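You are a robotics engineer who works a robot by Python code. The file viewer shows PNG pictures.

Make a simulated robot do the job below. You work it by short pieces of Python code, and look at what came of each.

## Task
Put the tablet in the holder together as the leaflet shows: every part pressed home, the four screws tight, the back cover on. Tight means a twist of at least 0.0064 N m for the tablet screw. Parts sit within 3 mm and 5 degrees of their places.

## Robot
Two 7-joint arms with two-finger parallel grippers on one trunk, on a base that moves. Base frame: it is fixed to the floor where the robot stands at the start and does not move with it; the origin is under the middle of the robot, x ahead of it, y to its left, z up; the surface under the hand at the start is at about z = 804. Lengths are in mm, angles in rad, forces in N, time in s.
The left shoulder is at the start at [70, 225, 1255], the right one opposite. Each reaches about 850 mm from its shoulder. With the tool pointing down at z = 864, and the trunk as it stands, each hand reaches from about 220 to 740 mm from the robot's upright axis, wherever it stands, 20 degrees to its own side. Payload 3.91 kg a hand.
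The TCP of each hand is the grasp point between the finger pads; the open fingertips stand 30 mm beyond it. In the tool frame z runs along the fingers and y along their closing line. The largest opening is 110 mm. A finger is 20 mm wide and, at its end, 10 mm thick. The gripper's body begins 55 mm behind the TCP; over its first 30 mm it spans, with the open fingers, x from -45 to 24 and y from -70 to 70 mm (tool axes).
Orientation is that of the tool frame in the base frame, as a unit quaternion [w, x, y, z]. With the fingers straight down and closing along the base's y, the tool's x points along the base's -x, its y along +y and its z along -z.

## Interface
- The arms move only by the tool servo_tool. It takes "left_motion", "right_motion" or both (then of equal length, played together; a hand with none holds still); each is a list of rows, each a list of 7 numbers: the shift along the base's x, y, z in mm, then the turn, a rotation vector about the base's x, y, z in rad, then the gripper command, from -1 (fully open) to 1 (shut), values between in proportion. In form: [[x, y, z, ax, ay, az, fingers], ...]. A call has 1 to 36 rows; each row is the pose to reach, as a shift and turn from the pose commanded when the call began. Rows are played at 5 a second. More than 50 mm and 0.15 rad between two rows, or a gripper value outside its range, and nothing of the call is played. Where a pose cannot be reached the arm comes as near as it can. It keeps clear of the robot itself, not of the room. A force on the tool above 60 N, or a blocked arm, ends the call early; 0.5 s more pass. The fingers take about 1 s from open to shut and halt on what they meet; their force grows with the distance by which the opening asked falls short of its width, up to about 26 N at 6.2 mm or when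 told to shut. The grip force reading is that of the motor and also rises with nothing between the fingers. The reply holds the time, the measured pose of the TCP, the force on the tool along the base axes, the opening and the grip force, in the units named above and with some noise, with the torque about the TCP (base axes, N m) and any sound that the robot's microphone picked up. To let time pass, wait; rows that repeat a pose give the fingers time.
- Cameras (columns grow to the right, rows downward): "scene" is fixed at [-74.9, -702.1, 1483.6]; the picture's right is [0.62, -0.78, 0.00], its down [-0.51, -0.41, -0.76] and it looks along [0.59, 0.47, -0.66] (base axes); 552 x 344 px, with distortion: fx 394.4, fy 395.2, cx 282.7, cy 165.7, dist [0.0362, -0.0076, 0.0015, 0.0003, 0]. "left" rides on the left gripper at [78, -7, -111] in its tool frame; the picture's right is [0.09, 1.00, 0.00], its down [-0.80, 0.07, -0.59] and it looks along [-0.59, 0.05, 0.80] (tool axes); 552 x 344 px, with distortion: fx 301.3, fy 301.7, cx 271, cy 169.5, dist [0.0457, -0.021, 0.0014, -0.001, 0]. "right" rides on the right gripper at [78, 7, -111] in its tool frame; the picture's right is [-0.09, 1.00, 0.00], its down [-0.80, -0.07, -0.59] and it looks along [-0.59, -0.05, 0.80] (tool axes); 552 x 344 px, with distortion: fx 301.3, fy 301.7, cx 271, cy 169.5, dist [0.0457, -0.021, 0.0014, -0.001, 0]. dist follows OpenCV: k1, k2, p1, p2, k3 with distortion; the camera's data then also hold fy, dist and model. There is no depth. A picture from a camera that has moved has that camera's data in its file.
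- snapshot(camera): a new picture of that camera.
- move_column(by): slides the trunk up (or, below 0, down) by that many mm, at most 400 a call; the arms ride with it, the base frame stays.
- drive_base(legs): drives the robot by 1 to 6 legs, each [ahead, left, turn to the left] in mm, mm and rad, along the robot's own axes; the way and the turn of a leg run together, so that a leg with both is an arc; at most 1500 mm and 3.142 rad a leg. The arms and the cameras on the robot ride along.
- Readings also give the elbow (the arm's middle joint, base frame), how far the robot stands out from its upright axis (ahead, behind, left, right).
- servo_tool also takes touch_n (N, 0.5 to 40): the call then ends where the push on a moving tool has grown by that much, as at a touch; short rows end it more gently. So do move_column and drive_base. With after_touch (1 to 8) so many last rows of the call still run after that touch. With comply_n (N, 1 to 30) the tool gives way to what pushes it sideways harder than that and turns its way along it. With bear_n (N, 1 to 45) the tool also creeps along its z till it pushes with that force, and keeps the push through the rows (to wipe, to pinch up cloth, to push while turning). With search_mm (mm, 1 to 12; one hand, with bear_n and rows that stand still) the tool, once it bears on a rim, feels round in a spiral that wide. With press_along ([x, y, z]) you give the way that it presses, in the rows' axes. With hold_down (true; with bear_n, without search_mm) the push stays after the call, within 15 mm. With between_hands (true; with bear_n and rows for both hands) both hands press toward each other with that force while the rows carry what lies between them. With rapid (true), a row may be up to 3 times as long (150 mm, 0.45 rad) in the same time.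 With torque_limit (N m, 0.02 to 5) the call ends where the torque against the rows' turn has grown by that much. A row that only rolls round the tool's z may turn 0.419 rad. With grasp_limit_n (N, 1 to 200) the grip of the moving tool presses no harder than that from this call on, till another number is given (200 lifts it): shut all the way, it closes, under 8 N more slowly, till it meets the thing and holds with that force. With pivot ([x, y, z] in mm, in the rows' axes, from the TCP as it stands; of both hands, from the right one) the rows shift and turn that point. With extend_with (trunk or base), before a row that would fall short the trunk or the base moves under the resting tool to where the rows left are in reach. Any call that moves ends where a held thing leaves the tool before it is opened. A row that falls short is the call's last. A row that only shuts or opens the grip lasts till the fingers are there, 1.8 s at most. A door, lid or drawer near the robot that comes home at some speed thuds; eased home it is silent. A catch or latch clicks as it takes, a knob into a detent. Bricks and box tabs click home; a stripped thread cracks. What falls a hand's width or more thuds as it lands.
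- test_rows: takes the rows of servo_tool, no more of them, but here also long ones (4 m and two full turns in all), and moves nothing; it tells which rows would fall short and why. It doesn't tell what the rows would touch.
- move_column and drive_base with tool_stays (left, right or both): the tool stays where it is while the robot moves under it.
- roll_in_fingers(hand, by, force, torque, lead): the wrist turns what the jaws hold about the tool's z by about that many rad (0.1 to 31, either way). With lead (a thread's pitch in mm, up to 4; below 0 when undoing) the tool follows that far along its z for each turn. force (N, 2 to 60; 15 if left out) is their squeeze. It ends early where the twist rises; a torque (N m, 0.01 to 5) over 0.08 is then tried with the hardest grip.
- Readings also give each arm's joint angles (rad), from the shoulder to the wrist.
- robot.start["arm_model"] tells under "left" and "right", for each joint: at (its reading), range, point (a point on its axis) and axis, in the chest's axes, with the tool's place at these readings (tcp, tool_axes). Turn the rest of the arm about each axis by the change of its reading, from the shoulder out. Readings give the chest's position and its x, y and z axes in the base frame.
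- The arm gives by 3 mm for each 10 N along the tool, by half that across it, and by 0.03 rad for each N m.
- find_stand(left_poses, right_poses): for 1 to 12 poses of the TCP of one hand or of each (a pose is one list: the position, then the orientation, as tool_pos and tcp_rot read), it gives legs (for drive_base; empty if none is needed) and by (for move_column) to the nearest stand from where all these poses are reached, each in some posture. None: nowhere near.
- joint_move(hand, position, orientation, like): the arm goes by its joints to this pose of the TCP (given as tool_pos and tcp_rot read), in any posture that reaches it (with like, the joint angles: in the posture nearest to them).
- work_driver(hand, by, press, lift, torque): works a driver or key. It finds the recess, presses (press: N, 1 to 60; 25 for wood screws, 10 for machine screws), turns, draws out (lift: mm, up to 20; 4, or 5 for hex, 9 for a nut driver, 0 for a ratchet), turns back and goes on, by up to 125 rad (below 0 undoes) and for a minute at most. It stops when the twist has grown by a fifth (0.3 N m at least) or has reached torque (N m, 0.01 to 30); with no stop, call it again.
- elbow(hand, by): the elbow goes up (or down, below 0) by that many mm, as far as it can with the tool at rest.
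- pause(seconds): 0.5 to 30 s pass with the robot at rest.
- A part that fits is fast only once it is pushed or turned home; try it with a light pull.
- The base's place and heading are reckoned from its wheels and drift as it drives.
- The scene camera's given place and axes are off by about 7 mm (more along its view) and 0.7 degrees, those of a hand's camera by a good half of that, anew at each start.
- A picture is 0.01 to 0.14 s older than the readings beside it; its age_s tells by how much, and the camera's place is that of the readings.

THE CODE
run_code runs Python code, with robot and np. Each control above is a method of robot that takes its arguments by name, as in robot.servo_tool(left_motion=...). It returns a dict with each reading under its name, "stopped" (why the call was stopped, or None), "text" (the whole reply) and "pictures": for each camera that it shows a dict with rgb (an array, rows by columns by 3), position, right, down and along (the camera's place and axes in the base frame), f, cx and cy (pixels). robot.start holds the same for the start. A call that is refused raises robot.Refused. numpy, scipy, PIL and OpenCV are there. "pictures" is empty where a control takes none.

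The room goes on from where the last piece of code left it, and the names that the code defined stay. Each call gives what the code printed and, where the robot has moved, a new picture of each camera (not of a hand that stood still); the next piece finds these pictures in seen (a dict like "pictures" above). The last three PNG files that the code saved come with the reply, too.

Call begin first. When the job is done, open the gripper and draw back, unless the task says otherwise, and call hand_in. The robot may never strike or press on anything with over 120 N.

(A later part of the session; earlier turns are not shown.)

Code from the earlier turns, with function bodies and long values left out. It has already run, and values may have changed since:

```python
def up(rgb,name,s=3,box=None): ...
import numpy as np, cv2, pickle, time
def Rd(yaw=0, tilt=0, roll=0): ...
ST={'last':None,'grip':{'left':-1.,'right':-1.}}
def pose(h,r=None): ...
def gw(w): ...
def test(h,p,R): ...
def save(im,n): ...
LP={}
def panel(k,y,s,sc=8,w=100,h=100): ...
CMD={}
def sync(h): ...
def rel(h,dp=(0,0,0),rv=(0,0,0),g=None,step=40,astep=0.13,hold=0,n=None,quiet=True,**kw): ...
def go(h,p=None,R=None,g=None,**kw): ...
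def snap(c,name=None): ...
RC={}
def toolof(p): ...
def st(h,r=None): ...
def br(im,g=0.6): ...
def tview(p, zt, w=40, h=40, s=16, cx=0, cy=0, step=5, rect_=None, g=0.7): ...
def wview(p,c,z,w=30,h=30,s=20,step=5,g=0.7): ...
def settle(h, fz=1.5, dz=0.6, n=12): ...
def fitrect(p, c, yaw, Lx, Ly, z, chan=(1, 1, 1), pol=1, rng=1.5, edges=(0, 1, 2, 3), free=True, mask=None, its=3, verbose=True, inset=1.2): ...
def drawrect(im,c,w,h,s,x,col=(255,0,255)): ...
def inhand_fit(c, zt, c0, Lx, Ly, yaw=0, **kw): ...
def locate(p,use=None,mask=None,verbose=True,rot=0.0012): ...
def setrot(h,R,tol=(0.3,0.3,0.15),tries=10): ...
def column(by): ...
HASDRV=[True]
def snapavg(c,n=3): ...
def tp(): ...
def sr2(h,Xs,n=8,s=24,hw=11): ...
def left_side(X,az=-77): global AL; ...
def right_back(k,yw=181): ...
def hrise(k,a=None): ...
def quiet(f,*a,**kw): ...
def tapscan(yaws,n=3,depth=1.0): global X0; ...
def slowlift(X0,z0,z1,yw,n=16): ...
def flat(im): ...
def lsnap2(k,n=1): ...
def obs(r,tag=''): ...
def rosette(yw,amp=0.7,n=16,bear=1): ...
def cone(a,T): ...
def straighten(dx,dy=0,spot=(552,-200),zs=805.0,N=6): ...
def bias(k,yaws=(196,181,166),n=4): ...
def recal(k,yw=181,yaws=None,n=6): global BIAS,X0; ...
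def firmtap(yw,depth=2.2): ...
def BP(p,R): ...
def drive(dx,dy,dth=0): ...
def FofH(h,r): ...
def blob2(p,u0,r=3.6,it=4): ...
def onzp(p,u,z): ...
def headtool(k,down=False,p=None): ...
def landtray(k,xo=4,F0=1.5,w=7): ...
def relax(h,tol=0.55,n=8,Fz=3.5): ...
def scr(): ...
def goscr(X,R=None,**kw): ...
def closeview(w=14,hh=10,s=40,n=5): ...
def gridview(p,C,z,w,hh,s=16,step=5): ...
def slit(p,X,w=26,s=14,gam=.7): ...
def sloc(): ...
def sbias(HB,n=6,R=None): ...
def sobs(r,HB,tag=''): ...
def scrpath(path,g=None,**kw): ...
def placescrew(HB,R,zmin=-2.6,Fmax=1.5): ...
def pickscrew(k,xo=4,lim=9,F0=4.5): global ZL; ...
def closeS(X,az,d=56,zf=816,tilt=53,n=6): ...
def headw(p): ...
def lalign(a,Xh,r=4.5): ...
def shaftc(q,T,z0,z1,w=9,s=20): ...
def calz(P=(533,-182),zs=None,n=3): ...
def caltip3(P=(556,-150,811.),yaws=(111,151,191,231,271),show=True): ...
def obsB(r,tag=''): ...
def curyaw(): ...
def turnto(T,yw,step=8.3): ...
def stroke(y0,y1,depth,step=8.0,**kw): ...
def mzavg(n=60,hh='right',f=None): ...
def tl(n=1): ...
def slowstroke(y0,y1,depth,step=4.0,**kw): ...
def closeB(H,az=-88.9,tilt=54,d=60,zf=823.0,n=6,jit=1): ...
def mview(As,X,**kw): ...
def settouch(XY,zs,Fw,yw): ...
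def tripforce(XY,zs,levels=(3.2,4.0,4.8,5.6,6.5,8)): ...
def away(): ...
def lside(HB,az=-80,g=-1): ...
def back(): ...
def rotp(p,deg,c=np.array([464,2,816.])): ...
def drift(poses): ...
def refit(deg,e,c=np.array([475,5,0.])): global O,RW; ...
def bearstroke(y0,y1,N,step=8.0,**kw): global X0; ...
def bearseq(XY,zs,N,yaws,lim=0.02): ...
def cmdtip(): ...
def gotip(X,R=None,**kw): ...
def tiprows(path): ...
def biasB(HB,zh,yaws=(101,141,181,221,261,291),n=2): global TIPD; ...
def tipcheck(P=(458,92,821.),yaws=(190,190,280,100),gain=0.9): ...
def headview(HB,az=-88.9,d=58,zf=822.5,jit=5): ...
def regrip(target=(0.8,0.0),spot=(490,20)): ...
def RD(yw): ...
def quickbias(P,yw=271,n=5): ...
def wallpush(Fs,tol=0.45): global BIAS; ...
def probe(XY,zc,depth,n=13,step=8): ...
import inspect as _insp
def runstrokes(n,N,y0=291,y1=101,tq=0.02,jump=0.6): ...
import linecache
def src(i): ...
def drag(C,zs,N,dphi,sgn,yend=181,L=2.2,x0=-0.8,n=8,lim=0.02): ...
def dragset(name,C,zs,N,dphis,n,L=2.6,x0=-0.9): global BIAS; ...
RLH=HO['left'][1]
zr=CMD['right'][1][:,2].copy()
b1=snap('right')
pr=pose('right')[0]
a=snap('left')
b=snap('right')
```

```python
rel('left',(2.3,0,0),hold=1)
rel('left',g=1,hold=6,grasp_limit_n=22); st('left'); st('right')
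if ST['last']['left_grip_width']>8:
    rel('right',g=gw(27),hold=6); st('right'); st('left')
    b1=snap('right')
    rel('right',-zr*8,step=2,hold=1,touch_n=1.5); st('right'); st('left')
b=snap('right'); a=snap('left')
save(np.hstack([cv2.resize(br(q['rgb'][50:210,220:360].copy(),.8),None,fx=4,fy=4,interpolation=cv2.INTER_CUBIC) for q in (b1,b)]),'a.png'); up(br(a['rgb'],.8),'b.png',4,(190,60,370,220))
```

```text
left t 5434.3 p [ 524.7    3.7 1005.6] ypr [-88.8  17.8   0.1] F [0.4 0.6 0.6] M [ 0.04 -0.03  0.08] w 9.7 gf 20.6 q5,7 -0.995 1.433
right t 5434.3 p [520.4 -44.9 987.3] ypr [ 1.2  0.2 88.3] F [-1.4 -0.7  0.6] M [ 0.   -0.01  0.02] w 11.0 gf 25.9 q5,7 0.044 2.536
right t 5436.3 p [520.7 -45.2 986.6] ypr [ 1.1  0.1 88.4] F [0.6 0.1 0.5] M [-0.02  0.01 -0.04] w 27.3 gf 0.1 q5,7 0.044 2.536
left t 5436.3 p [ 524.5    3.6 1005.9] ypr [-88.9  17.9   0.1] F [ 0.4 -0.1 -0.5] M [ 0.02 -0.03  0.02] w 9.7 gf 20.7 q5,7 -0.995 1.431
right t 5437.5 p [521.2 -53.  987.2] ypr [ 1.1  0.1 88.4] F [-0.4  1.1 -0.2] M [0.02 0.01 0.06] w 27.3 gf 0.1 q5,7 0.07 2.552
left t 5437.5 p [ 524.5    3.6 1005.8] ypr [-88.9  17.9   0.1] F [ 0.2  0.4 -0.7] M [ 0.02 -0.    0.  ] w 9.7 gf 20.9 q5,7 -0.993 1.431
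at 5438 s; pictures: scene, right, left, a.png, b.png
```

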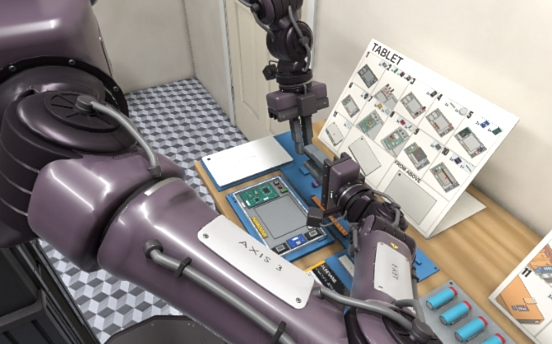

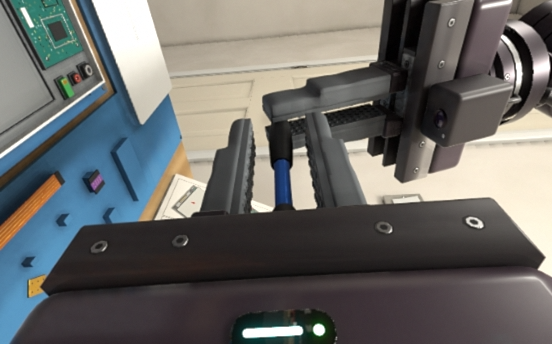

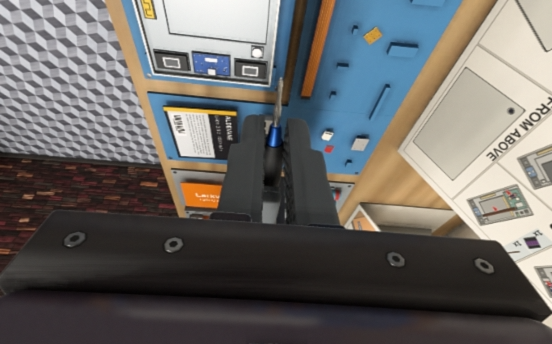

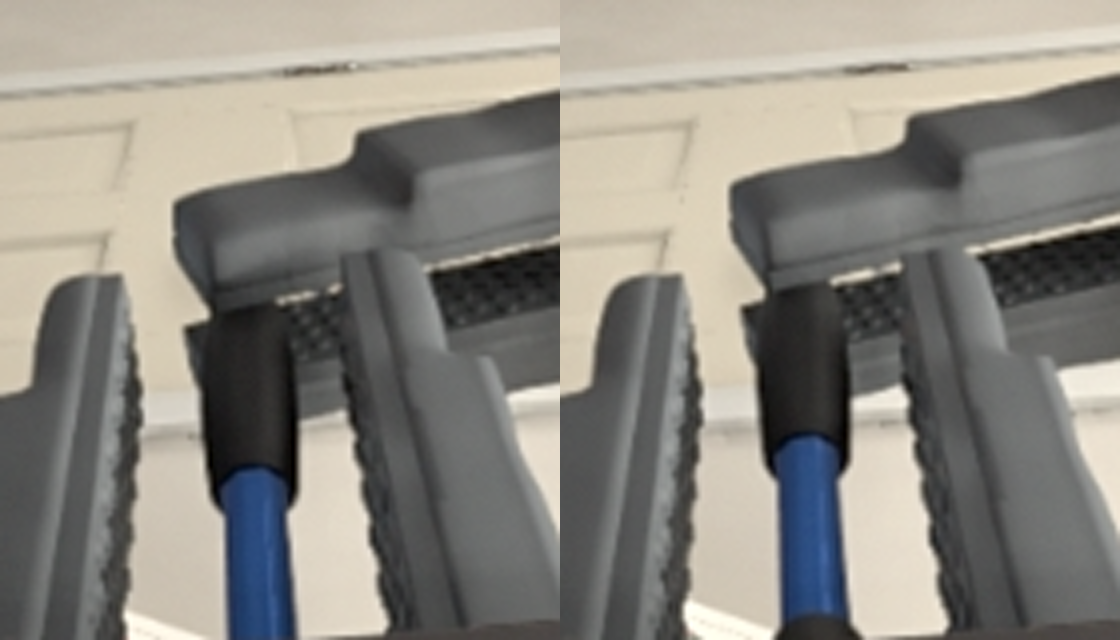

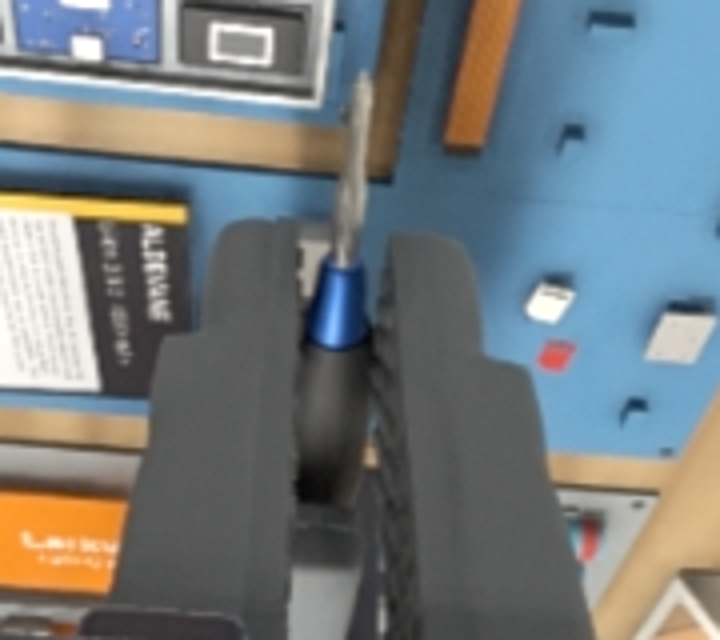

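```python
rel('right',g=gw(36),hold=2)
rel('right',-zr*95,step=12); st('left')
go('right',(490,-330,1000),Rd(1.1,30),astep=0.12); go('right',(470,-400,1000),Rd(30))
column(-55)
PD=np.array([565.9,-175.0,836.6])
go('left',(545,-90,930),step=20); st('left')
test('left',PD,RLH)
a=snap('left'); up(br(a['rgb'],.8),'b.png',4,(190,60,370,220))
```

```text
left t 5440.9 p [ 524.5    3.6 1005.9] ypr [-88.9  17.9   0.1] F [ 1.1 -0.8 -0.3] M [-0.02 -0.04  0.03] w 9.7 gf 21.1 q5,7 -0.993 1.431
left t 5449.1 p [544.3 -91.3 927.3] ypr [-88.9  17.9   0.1] F [-0.2 -0.4 -1.2] M [-0.    0.01 -0.05] w 9.7 gf 20.4 q5,7 -0.979 1.443
every row is in reach
at 5449 s; pictures: scene, right, left, b.png
```

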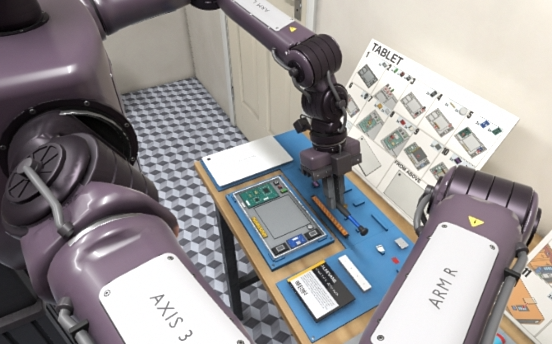

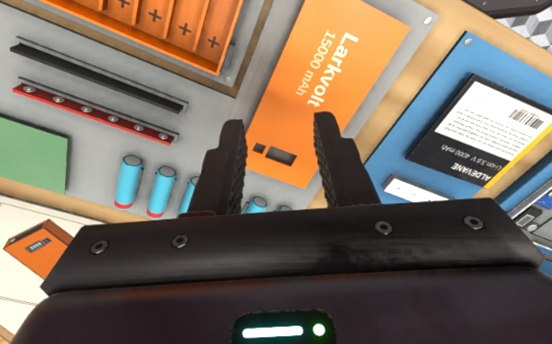

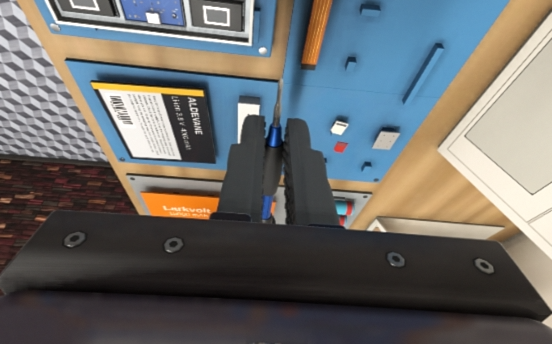

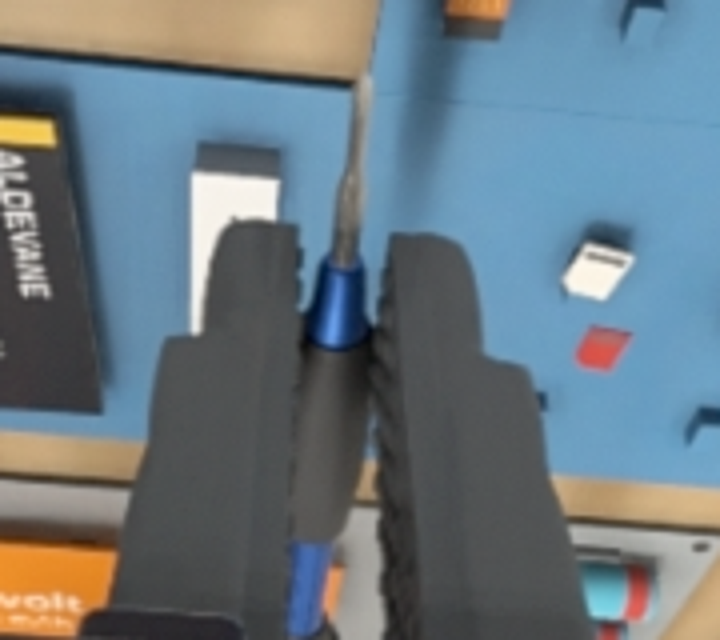

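```python
go('left',PD+[0,0,40],step=20); go('left',PD+[0,0,6],step=6,hold=1,touch_n=3); st('left')
F=settle('left',1.5,0.7,12); st('left')
a=snap('left')
rel('left',g=gw(13),hold=4); st('left'); b=snap('left')
rel('left',g=gw(17),hold=4); st('left'); c=snap('left')
save(np.hstack([cv2.resize(br(q['rgb'][50:225,215:335].copy(),.8),None,fx=3.3,fy=3.3,interpolation=cv2.INTER_CUBIC) for q in (a,b,c)]),'a.png')
```

```text
left t 5452.6 p [ 565.7 -176.5  840.5] ypr [-88.9  17.9   0.1] F [-0.2  0.1 -0.2] M [ 0.02 -0.01 -0.02] w 9.7 gf 20.8 q5,7 -0.864 1.365
  settle 7 F [0.9 0.4 2.4] read [ 565.52 -177.57  835.9 ]
left t 5459.7 p [ 565.5 -177.6  835.9] ypr [-88.9  17.9   0.1] F [0.1 1.  2. ] M [ 0.06 -0.03 -0.03] w 9.7 gf 20.5 q5,7 -0.859 1.358
left t 5461.7 p [ 566.4 -177.3  835.3] ypr [-88.7  17.9  -0.1] F [0.4 1.9 4.6] M [ 0.06 -0.02  0.04] w 13.0 gf 0.1 q5,7 -0.862 1.356
left t 5462.9 p [ 565.8 -177.5  835.9] ypr [-88.7  17.6  -0.3] F [-1.7  1.7  2.5] M [0.04 0.02 0.  ] w 16.5 gf 0.0 q5,7 -0.867 1.356
at 5463 s; pictures: scene, left, a.png
```

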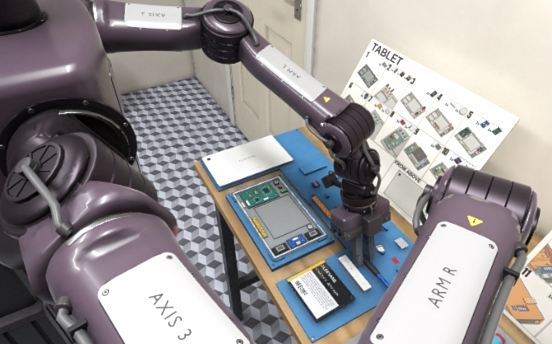

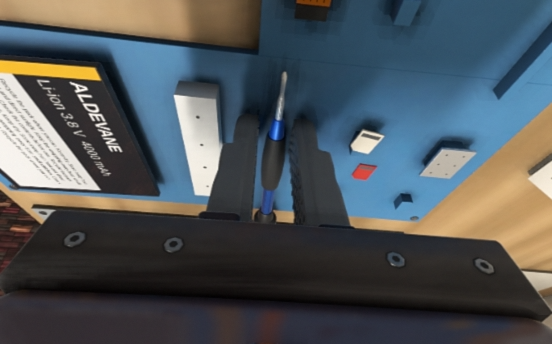

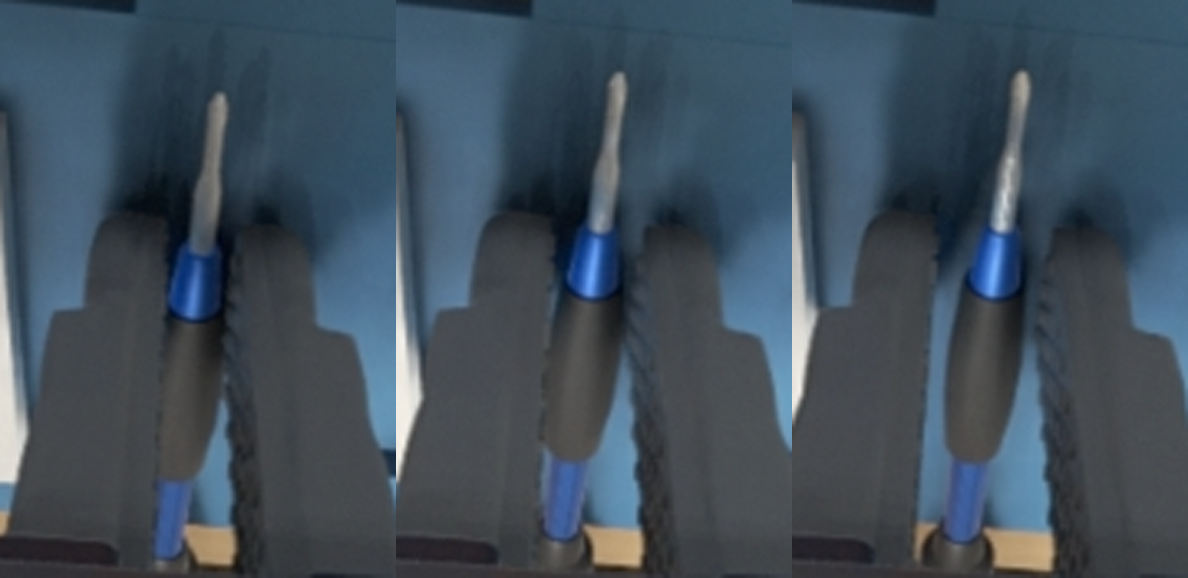

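```python
rel('left',(0,0,1.5),g=gw(24),hold=3); rel('left',(0,6,25),step=4); rel('left',(0,20,50),step=15,hold=2); a=snap('left'); robot.pause(seconds=2); b=snap('left')
HASDRV[0]=False
save(np.hstack([wview(q,(580,-200),808,170,90,5,10) for q in (b,)]),'a.png')
go('left',(520,100,980),step=30); go('left',(500,330,980),Rd(-30),g=-1); column(50); st('left')
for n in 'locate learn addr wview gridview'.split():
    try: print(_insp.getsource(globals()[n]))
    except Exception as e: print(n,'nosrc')
print(RC)
```

```text
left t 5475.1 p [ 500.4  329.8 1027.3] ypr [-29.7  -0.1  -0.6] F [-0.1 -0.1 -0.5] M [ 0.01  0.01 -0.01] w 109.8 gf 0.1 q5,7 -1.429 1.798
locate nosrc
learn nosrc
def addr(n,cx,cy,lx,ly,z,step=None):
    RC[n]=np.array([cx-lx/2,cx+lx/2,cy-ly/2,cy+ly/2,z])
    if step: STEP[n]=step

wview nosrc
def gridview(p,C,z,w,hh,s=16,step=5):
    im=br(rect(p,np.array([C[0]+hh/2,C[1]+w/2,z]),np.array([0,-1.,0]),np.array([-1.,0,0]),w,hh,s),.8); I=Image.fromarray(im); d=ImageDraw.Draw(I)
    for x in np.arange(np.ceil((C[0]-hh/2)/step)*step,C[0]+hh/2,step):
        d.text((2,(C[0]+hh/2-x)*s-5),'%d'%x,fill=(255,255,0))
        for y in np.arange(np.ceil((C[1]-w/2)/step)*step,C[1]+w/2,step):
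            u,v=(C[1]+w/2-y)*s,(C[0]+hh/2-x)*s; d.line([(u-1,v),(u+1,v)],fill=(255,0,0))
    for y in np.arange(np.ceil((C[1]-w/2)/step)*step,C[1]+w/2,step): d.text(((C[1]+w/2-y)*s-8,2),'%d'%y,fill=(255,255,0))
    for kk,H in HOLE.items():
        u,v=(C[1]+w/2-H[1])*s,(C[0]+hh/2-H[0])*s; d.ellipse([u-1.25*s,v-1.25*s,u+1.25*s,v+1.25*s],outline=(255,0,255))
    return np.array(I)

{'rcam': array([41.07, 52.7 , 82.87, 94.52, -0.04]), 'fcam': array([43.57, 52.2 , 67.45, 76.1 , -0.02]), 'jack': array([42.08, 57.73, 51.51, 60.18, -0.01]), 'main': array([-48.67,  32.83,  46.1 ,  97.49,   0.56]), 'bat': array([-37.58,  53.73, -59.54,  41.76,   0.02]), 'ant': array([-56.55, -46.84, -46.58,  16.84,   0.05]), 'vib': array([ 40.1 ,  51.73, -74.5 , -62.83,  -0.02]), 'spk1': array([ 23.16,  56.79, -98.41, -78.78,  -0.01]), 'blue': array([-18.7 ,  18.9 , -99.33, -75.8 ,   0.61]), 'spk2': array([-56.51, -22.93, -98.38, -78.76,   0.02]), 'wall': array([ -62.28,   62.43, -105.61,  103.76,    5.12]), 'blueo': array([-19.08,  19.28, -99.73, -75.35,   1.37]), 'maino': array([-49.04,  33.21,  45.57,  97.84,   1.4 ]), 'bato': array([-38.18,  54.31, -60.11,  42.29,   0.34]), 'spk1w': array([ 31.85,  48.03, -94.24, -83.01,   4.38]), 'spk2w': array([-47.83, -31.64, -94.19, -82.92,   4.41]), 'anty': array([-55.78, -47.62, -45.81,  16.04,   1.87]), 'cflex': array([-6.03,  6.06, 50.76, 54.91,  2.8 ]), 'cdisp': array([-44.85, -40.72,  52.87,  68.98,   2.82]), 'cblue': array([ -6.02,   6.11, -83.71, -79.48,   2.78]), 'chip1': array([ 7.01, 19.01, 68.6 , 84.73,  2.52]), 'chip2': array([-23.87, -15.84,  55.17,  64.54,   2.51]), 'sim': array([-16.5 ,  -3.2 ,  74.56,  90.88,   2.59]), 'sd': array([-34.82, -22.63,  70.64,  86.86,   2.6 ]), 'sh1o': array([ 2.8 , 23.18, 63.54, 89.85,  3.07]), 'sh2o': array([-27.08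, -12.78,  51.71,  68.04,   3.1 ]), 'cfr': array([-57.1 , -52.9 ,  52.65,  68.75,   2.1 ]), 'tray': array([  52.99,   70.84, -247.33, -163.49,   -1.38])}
at 5475 s; pictures: scene, right, left, a.png
```

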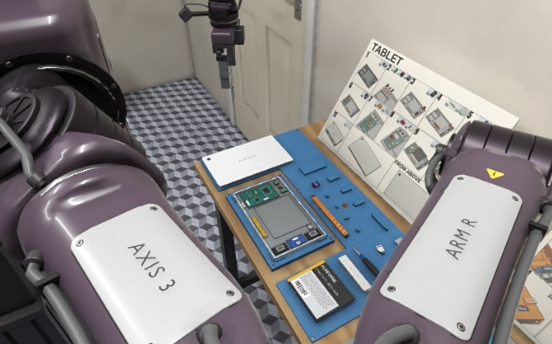

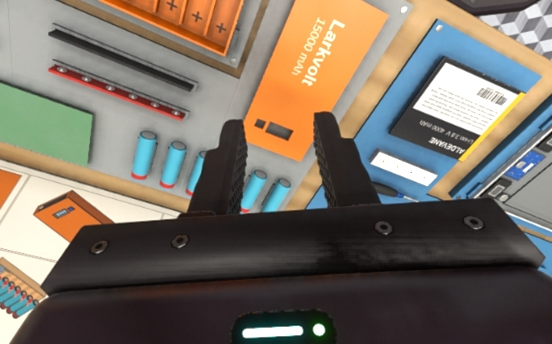

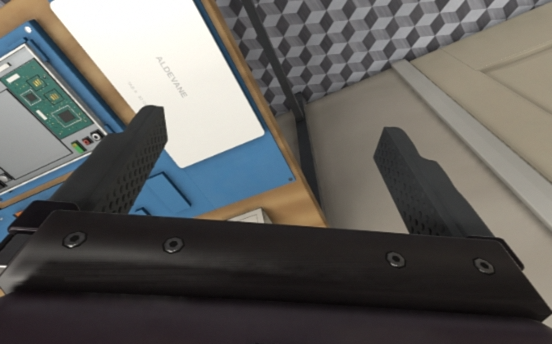

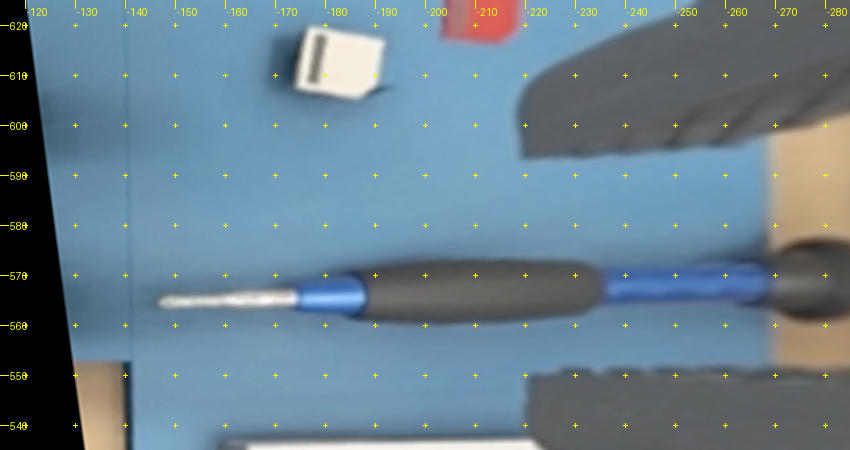

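```python
import re
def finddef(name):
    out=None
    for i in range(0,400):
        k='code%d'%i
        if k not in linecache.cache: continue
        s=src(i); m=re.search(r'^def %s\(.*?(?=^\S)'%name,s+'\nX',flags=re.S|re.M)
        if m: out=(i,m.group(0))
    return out
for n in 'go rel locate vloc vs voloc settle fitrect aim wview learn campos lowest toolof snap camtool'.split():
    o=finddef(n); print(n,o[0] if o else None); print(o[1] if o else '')
```

```text
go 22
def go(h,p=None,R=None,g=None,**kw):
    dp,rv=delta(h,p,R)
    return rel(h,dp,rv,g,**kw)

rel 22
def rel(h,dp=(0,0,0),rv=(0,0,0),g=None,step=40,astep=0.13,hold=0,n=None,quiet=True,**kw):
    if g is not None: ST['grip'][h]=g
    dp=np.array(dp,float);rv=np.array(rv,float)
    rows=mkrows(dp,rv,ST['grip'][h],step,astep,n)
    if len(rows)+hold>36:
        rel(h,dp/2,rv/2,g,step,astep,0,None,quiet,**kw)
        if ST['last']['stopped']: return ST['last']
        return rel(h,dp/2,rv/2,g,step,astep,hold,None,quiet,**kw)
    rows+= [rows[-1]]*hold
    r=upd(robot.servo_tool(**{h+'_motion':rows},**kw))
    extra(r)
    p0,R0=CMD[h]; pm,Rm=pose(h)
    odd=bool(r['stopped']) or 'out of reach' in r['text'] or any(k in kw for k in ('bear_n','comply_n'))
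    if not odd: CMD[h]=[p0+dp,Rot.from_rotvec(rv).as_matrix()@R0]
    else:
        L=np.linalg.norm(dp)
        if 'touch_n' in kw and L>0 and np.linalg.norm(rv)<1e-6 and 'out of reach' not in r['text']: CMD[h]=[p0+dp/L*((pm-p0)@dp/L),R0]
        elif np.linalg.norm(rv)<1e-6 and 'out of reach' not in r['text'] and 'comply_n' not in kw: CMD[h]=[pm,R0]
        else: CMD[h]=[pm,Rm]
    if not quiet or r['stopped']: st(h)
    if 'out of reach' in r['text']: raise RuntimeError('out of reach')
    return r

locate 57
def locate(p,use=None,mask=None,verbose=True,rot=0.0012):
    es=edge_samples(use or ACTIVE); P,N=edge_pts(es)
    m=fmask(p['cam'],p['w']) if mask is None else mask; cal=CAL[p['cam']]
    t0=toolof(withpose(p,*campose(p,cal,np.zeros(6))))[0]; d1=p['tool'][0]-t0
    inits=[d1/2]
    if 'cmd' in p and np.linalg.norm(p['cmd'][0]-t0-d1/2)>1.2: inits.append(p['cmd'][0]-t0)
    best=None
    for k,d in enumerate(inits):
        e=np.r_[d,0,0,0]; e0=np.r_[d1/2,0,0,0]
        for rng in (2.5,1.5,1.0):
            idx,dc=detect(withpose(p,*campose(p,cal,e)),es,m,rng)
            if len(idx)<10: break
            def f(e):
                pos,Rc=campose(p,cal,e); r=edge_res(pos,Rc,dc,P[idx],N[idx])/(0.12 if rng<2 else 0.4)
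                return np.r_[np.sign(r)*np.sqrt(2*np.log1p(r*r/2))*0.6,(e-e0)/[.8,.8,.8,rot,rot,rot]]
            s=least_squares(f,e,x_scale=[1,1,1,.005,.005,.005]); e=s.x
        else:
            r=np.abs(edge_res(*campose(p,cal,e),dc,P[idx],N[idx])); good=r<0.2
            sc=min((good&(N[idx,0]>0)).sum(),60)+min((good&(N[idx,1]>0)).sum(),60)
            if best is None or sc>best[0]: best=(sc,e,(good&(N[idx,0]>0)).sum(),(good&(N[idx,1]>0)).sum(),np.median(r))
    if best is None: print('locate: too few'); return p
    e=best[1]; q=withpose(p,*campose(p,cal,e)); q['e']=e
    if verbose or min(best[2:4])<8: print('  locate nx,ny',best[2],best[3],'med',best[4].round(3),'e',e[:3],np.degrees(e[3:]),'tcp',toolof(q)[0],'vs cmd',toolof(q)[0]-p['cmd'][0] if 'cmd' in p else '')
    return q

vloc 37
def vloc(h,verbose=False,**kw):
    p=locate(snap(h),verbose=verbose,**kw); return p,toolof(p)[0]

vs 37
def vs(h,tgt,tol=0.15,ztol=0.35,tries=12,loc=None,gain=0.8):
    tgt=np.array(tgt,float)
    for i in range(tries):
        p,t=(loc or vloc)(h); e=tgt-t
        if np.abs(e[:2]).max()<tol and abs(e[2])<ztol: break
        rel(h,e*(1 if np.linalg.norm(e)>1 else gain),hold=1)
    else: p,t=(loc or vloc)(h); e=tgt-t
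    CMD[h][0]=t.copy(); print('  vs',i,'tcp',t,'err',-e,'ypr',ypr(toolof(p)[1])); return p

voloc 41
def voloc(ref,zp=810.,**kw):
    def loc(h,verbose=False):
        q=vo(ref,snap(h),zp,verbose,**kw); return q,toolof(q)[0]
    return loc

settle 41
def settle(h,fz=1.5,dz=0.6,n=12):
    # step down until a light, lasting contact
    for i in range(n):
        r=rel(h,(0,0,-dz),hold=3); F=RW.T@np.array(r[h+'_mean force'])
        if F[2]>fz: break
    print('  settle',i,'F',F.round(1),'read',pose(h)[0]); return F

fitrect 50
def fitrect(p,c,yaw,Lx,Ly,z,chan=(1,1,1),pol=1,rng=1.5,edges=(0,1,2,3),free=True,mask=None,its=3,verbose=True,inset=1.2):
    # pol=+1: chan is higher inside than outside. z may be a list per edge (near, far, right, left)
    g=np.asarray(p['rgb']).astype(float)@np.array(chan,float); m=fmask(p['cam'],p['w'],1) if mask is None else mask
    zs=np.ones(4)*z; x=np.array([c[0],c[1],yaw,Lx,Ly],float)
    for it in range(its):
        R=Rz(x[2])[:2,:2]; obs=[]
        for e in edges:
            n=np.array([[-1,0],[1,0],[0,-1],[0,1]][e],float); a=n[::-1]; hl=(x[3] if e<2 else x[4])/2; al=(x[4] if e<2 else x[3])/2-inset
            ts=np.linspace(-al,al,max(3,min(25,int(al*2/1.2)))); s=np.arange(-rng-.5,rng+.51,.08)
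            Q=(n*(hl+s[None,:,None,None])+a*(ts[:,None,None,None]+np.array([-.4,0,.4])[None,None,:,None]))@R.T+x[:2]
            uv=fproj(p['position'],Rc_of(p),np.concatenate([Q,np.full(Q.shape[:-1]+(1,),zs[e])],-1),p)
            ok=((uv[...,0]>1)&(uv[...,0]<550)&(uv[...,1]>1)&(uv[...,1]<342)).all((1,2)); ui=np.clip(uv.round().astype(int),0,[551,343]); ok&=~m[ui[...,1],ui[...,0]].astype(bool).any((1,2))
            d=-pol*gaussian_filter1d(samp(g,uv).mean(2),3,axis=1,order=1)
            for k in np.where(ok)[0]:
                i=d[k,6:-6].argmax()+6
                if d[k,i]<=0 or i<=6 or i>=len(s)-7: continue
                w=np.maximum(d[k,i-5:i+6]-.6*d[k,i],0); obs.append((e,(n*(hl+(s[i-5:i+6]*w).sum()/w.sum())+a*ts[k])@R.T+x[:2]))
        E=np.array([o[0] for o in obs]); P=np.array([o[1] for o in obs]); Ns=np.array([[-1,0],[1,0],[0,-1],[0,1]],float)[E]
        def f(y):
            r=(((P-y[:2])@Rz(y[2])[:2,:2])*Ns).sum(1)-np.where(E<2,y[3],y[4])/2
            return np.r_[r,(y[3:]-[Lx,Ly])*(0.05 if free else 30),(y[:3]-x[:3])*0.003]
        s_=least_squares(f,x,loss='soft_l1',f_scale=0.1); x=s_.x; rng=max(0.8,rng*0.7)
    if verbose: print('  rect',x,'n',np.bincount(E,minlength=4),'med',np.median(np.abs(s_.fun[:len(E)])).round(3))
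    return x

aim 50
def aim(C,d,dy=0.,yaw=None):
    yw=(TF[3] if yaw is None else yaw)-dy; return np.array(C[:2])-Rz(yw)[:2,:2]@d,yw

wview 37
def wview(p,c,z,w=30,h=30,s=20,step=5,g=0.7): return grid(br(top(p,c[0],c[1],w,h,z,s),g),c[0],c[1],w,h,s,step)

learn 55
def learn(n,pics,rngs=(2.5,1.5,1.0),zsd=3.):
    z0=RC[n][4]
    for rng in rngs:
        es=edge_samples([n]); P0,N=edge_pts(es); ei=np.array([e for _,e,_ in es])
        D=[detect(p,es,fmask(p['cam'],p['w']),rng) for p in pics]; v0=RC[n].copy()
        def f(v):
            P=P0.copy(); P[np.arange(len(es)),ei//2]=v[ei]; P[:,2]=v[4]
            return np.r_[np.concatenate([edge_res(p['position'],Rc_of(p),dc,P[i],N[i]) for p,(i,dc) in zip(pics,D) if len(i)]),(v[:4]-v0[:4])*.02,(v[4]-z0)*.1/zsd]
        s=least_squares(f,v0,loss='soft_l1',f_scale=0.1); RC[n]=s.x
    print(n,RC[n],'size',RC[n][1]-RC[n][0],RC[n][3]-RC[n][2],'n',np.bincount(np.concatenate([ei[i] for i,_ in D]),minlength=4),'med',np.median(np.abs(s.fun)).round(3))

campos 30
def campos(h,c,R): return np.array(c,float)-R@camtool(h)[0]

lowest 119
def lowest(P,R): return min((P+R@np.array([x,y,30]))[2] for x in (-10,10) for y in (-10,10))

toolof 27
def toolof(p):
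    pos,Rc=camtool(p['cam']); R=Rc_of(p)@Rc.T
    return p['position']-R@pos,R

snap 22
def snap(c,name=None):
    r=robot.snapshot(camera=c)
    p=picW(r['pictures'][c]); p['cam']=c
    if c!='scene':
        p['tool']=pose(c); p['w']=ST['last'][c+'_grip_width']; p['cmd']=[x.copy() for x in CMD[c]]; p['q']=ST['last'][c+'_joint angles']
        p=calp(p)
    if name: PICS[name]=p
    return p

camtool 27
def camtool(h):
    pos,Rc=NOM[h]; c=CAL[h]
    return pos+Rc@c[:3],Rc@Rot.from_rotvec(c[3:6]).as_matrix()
at 5475 s; pictures: none, as the robot has not moved
```

```python
print(LP.keys())
save(np.hstack([panel(7,92,140,7,90,90),panel(8,11,140,7,90,90)]),'a.png')
save(np.hstack([panel(9,-70,140,7,90,90),panel(10,-151,140,7,90,90)]),'b.png')
save(np.hstack([panel(11,171,55,6),panel(12,50,55,6,160)]),'c.png')
```

```text
dict_keys([3, 2, 1, 6, 7, 8, 11, 12, 13, 5, 4, 9, 10])
at 5475 s; pictures: a.png, b.png, c.png
```

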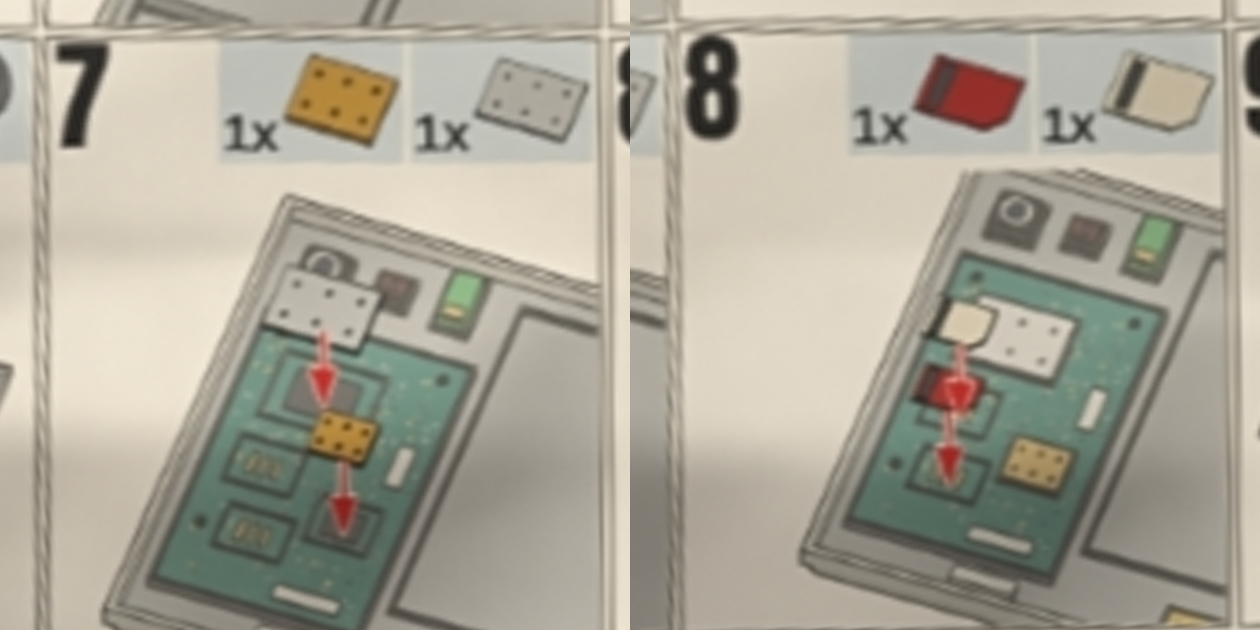

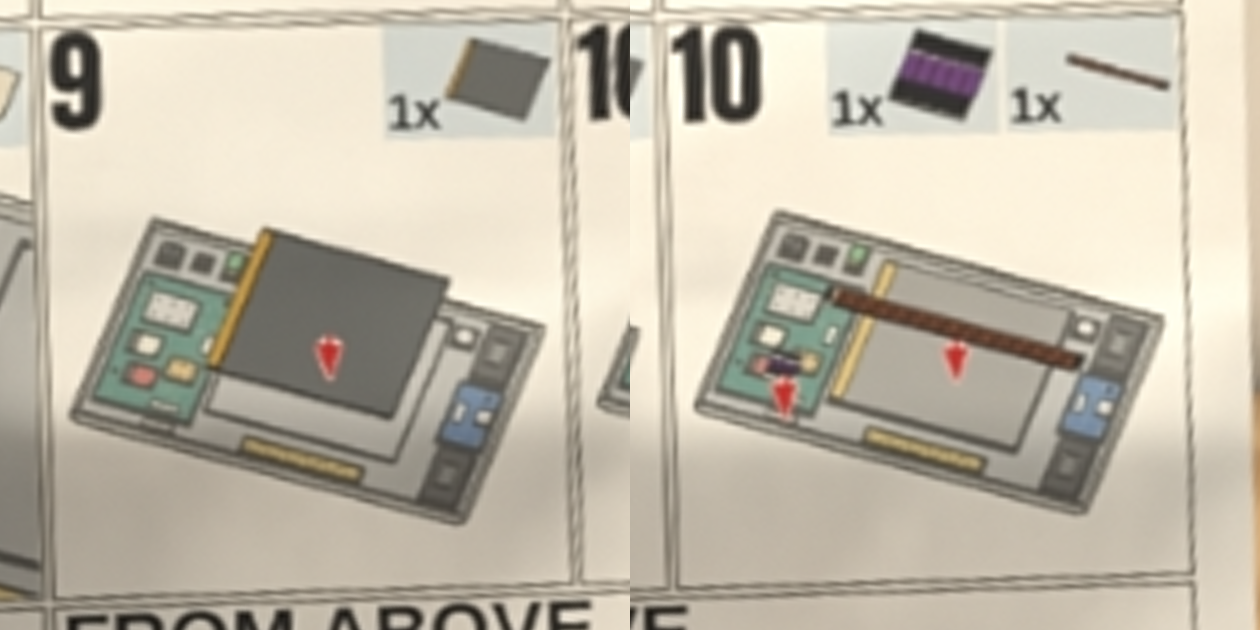

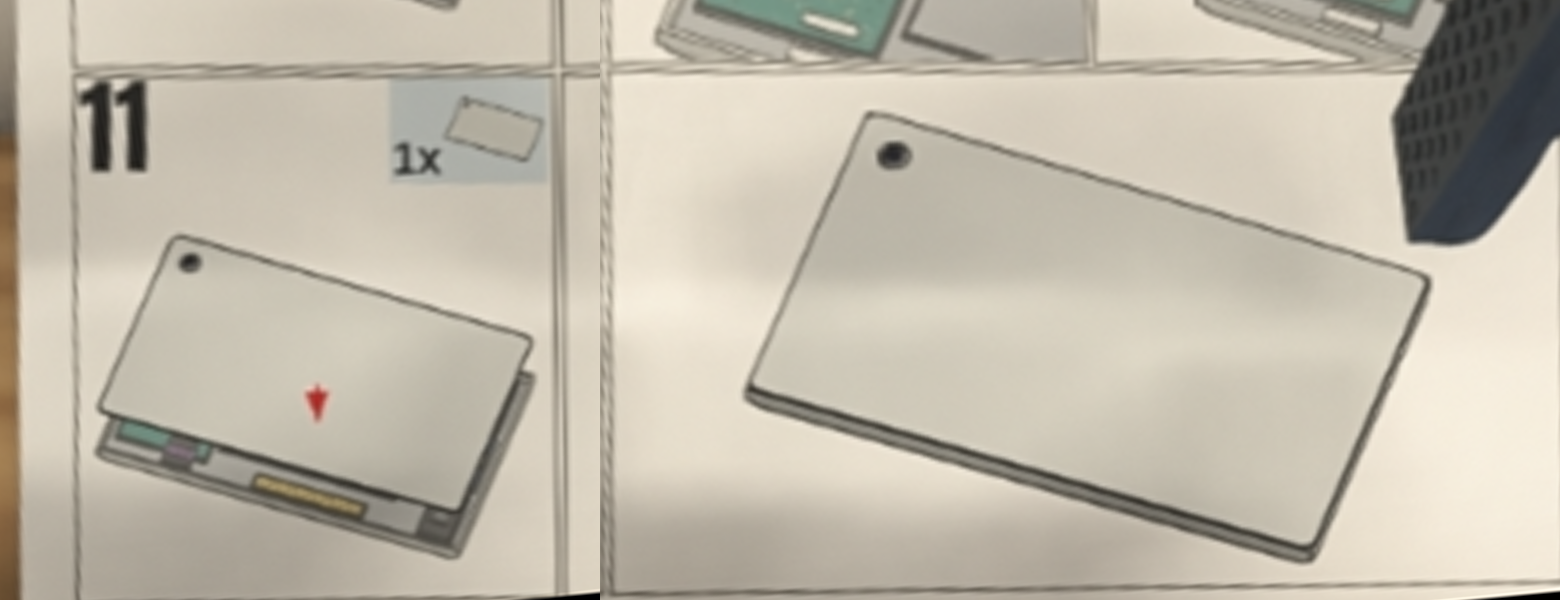

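```python
h='right'
go(h,(560,-250,960),Rd(1.1),g=-1); V={}
for n,c in (('sd',(625,-212)),('sim',(613,-181)),('sh1',(661,-190)),('sh2',(621,-41))):
    go(h,(c[0]+25,c[1],875),hold=2,step=30); V[n]=snapavg(h,3)
st(h)
save(np.hstack([wview(V['sd'],(625,-212),806,30,30,20),wview(V['sim'],(613,-181),812,30,30,20)]),'a.png')
save(np.hstack([wview(V['sh1'],(661,-190),812,36,36,16),wview(V['sh2'],(621,-41),806,36,36,16)]),'b.png')
```

```text
right t 5483.8 p [647.  -41.5 875.3] ypr [ 1.1 -0.1 -0.2] F [-0.5 -0.2  0.7] M [ 0.07 -0.   -0.02] w 109.9 gf 0.1 q5,7 -1.182 2.489
at 5484 s; pictures: scene, right, a.png, b.png
```

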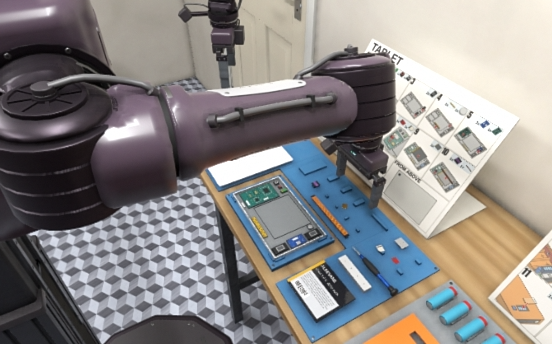

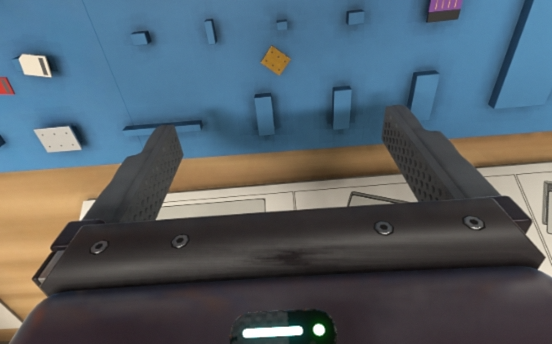

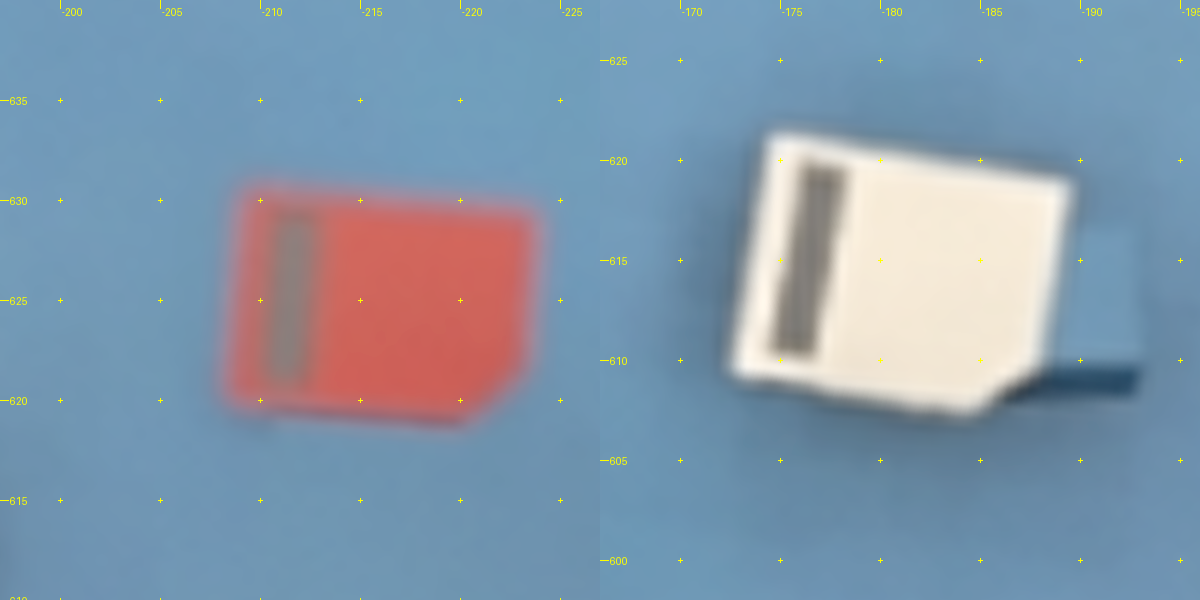

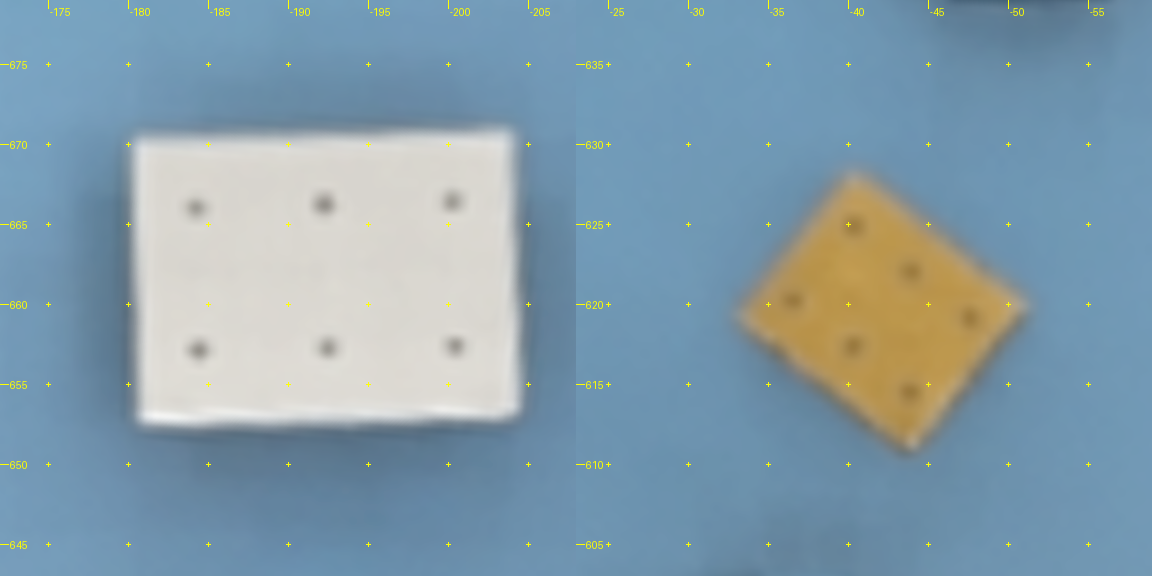

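```python
x1=fitrect(V['sh1'],(661.7,-192.4),1,18,24,812,chan=(1,0,0)); x2=fitrect(V['sh2'],(619.7,-42.1),-38,12,14,806,chan=(1,0,-1))
go('right',(560,-250,960)); go('right',(480,-380,980),Rd(30))
h='left'
go(h,(500,120,930),Rd(1.1),g=-1); go(h,(485,70,868),hold=2); setrot(h,Rd(1.1)); p=locate(snapavg(h,4))
save(wview(p,(452,74),819,60,90,12),'a.png')
go(h,(485,70,900)); go(h,(640,-55,880),Rd(-38),hold=2); st(h); p=snapavg(h,3)
x2=fitrect(p,(619.7,-42.1),-38,12,14,806,chan=(1,0,-1),rng=2.5); save(drawrect(wview(p,x2[:2],806,50,50,12),x2[:2],50,50,12,x2),'b.png')
```

```text
rect [ 661.58 -192.38    1.25   17.91   23.75] n [17 17 12 12] med 0.036
  rect [619.51 -42.11 -38.19  11.9   13.85] n [9 9 7 7] med 0.019
  rot err [-0.19 -0.21 -0.14] tries 9
  locate nx,ny 71 87 med 0.04 e [0.44 0.16 0.71] [-0.07 -0.03  0.08] tcp [484.36  68.29 865.84] vs cmd [-0.64 -1.71 -2.16]
left t 5498.8 p [639.2 -57.4 877.1] ypr [-38.1  -0.    0. ] F [-0.3 -0.2  1.3] M [-0.04  0.03  0.01] w 109.8 gf 0.0 q5,7 -1.089 2.011
  rect [620.04 -42.79 -38.34  12.11  13.9 ] n [9 9 8 8] med 0.034
at 5499 s; pictures: scene, right, left, a.png, b.png
```

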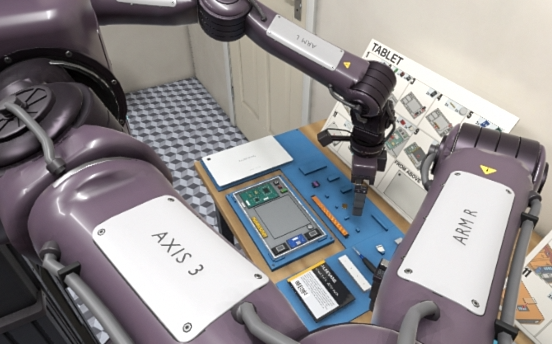

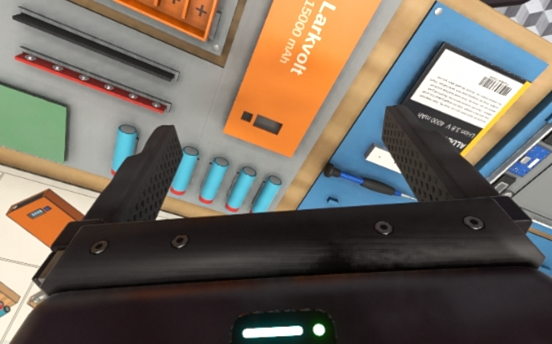

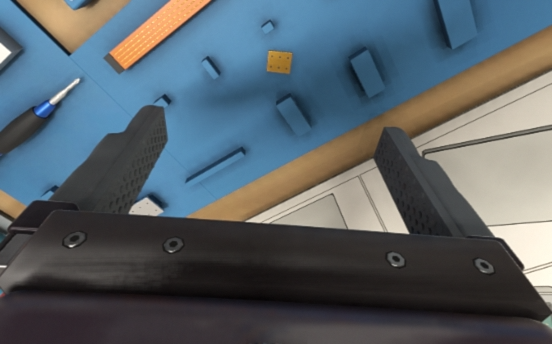

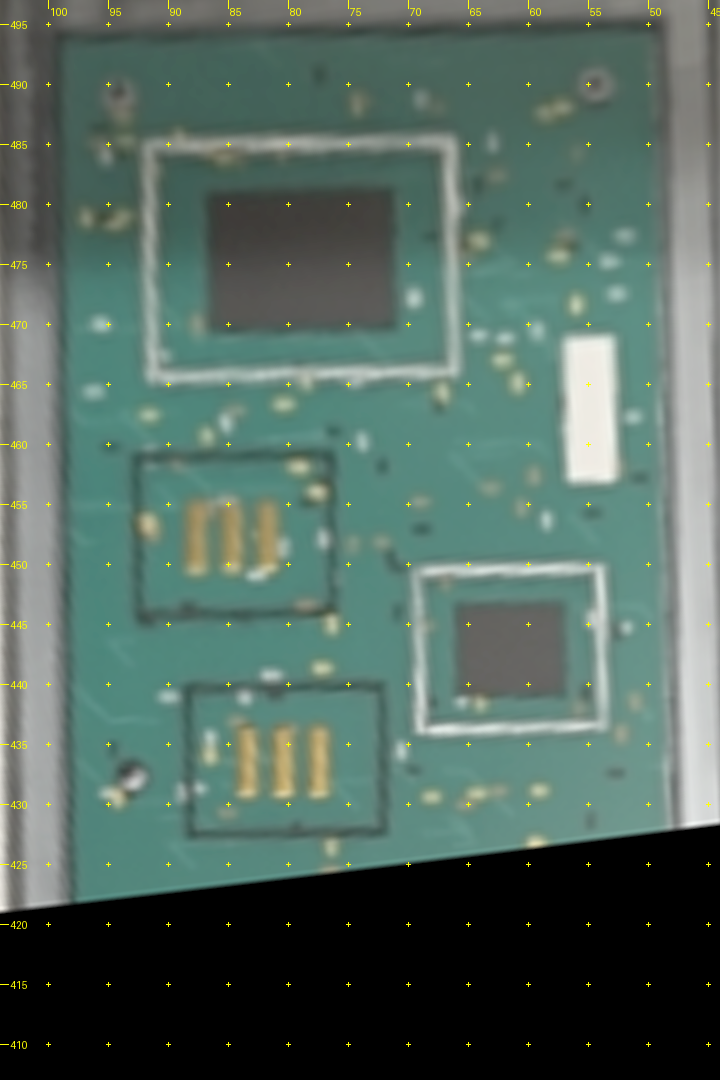

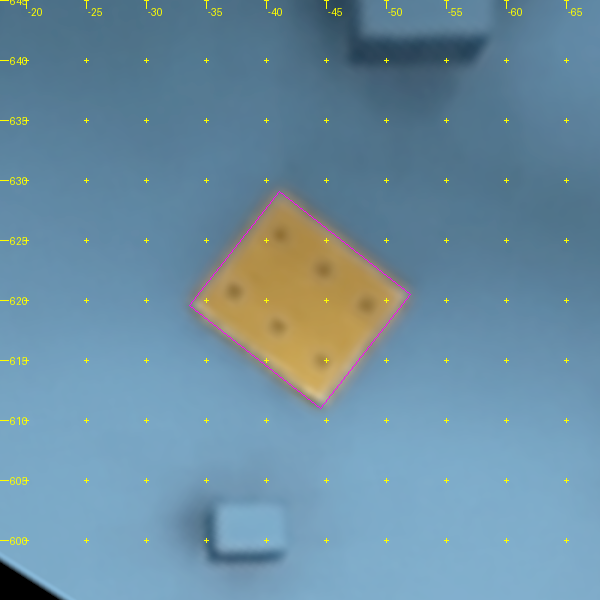

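```python
def toolxy(h,x): # tool-fixed (ahead,left) -> world shift
    R=CMD[h][1]; return -R[:,0]*[1,1,0]*x[0]+R[:,1]*[1,1,0]*x[1]
def flatland(h,c,yaw,Lx,Ly,zs,th,w,F0=4.,xo=0.,kw={},tol=(0.8,0.45)):
    R=Rd(yaw); go(h,np.r_[c[:2],zs+30+14],R,g=gw(w),hold=4,grasp_limit_n=200); setrot(h,R,tol=(.25,.25,.6),tries=6)
    go(h,np.r_[c[:2],zs+30+th+4],hold=1,step=5); p=snapavg(h,2); t=toolof(p)[0]; CMD[h][0]=t.copy()
    x=inhand_fit(p,t[2]-zs-th/2,(0,0),Lx,Ly,rng=3,**kw); rel(h,toolxy(h,x[:2]-[xo,0])+[0,0,zs+30+th+1-t[2]],hold=1)
    for j in range(6):
        p=snapavg(h,2); t=toolof(p)[0]; x=inhand_fit(p,t[2]-zs-th/2,(xo,0),Lx,Ly,rng=2,**kw)
        r=rel(h,toolxy(h,x[:2]-[xo,0])*0.7+[0,0,zs+30-0.15*F0-t[2]],hold=2); F=FofH(h,r)
        for i in range(6):
            if F[2]>0.7*F0: break
            r=rel(h,(0,0,-0.6),hold=2); F=FofH(h,r)
        p=snapavg(h,3); x=inhand_fit(p,[30,30-th,30-th/2,30-th/2],(xo,0),Lx,Ly,rng=2,**kw); print('  landed',x,F,toolof(p)[0])
        if abs(x[0]-xo)<tol[0] and abs(x[1])<tol[1]: break
        rel(h,(0,0,0.3*F[2]+1.0),hold=1)
    return p,x
KG=dict(chan=(1,0,-1))
sync(h); p,x=flatland(h,(620.0,-42.8),-38.3,12,14,805.,1.0,18.5,kw=KG)
save(drawrect(tview(p,29.5,36,30,22,step=2),(0,0),36,30,22,x),'a.png')
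```

```text
rot err [-0.22  0.04 -0.26] tries 0
  rect [-0.43  0.   -0.67 12.33 14.  ] n [9 9 0 0] med 0.038
  rect [ 0.12 -0.   -0.24 12.3  14.  ] n [9 9 0 0] med 0.041
  rect [ 0.51  0.    0.14 11.87 14.  ] n [9 9 0 0] med 0.032
  landed [ 0.51  0.    0.14 11.87 14.  ] [-0.49 -0.05  3.25] [620.09 -42.16 834.28]
at 5505 s; pictures: scene, left, a.png
```

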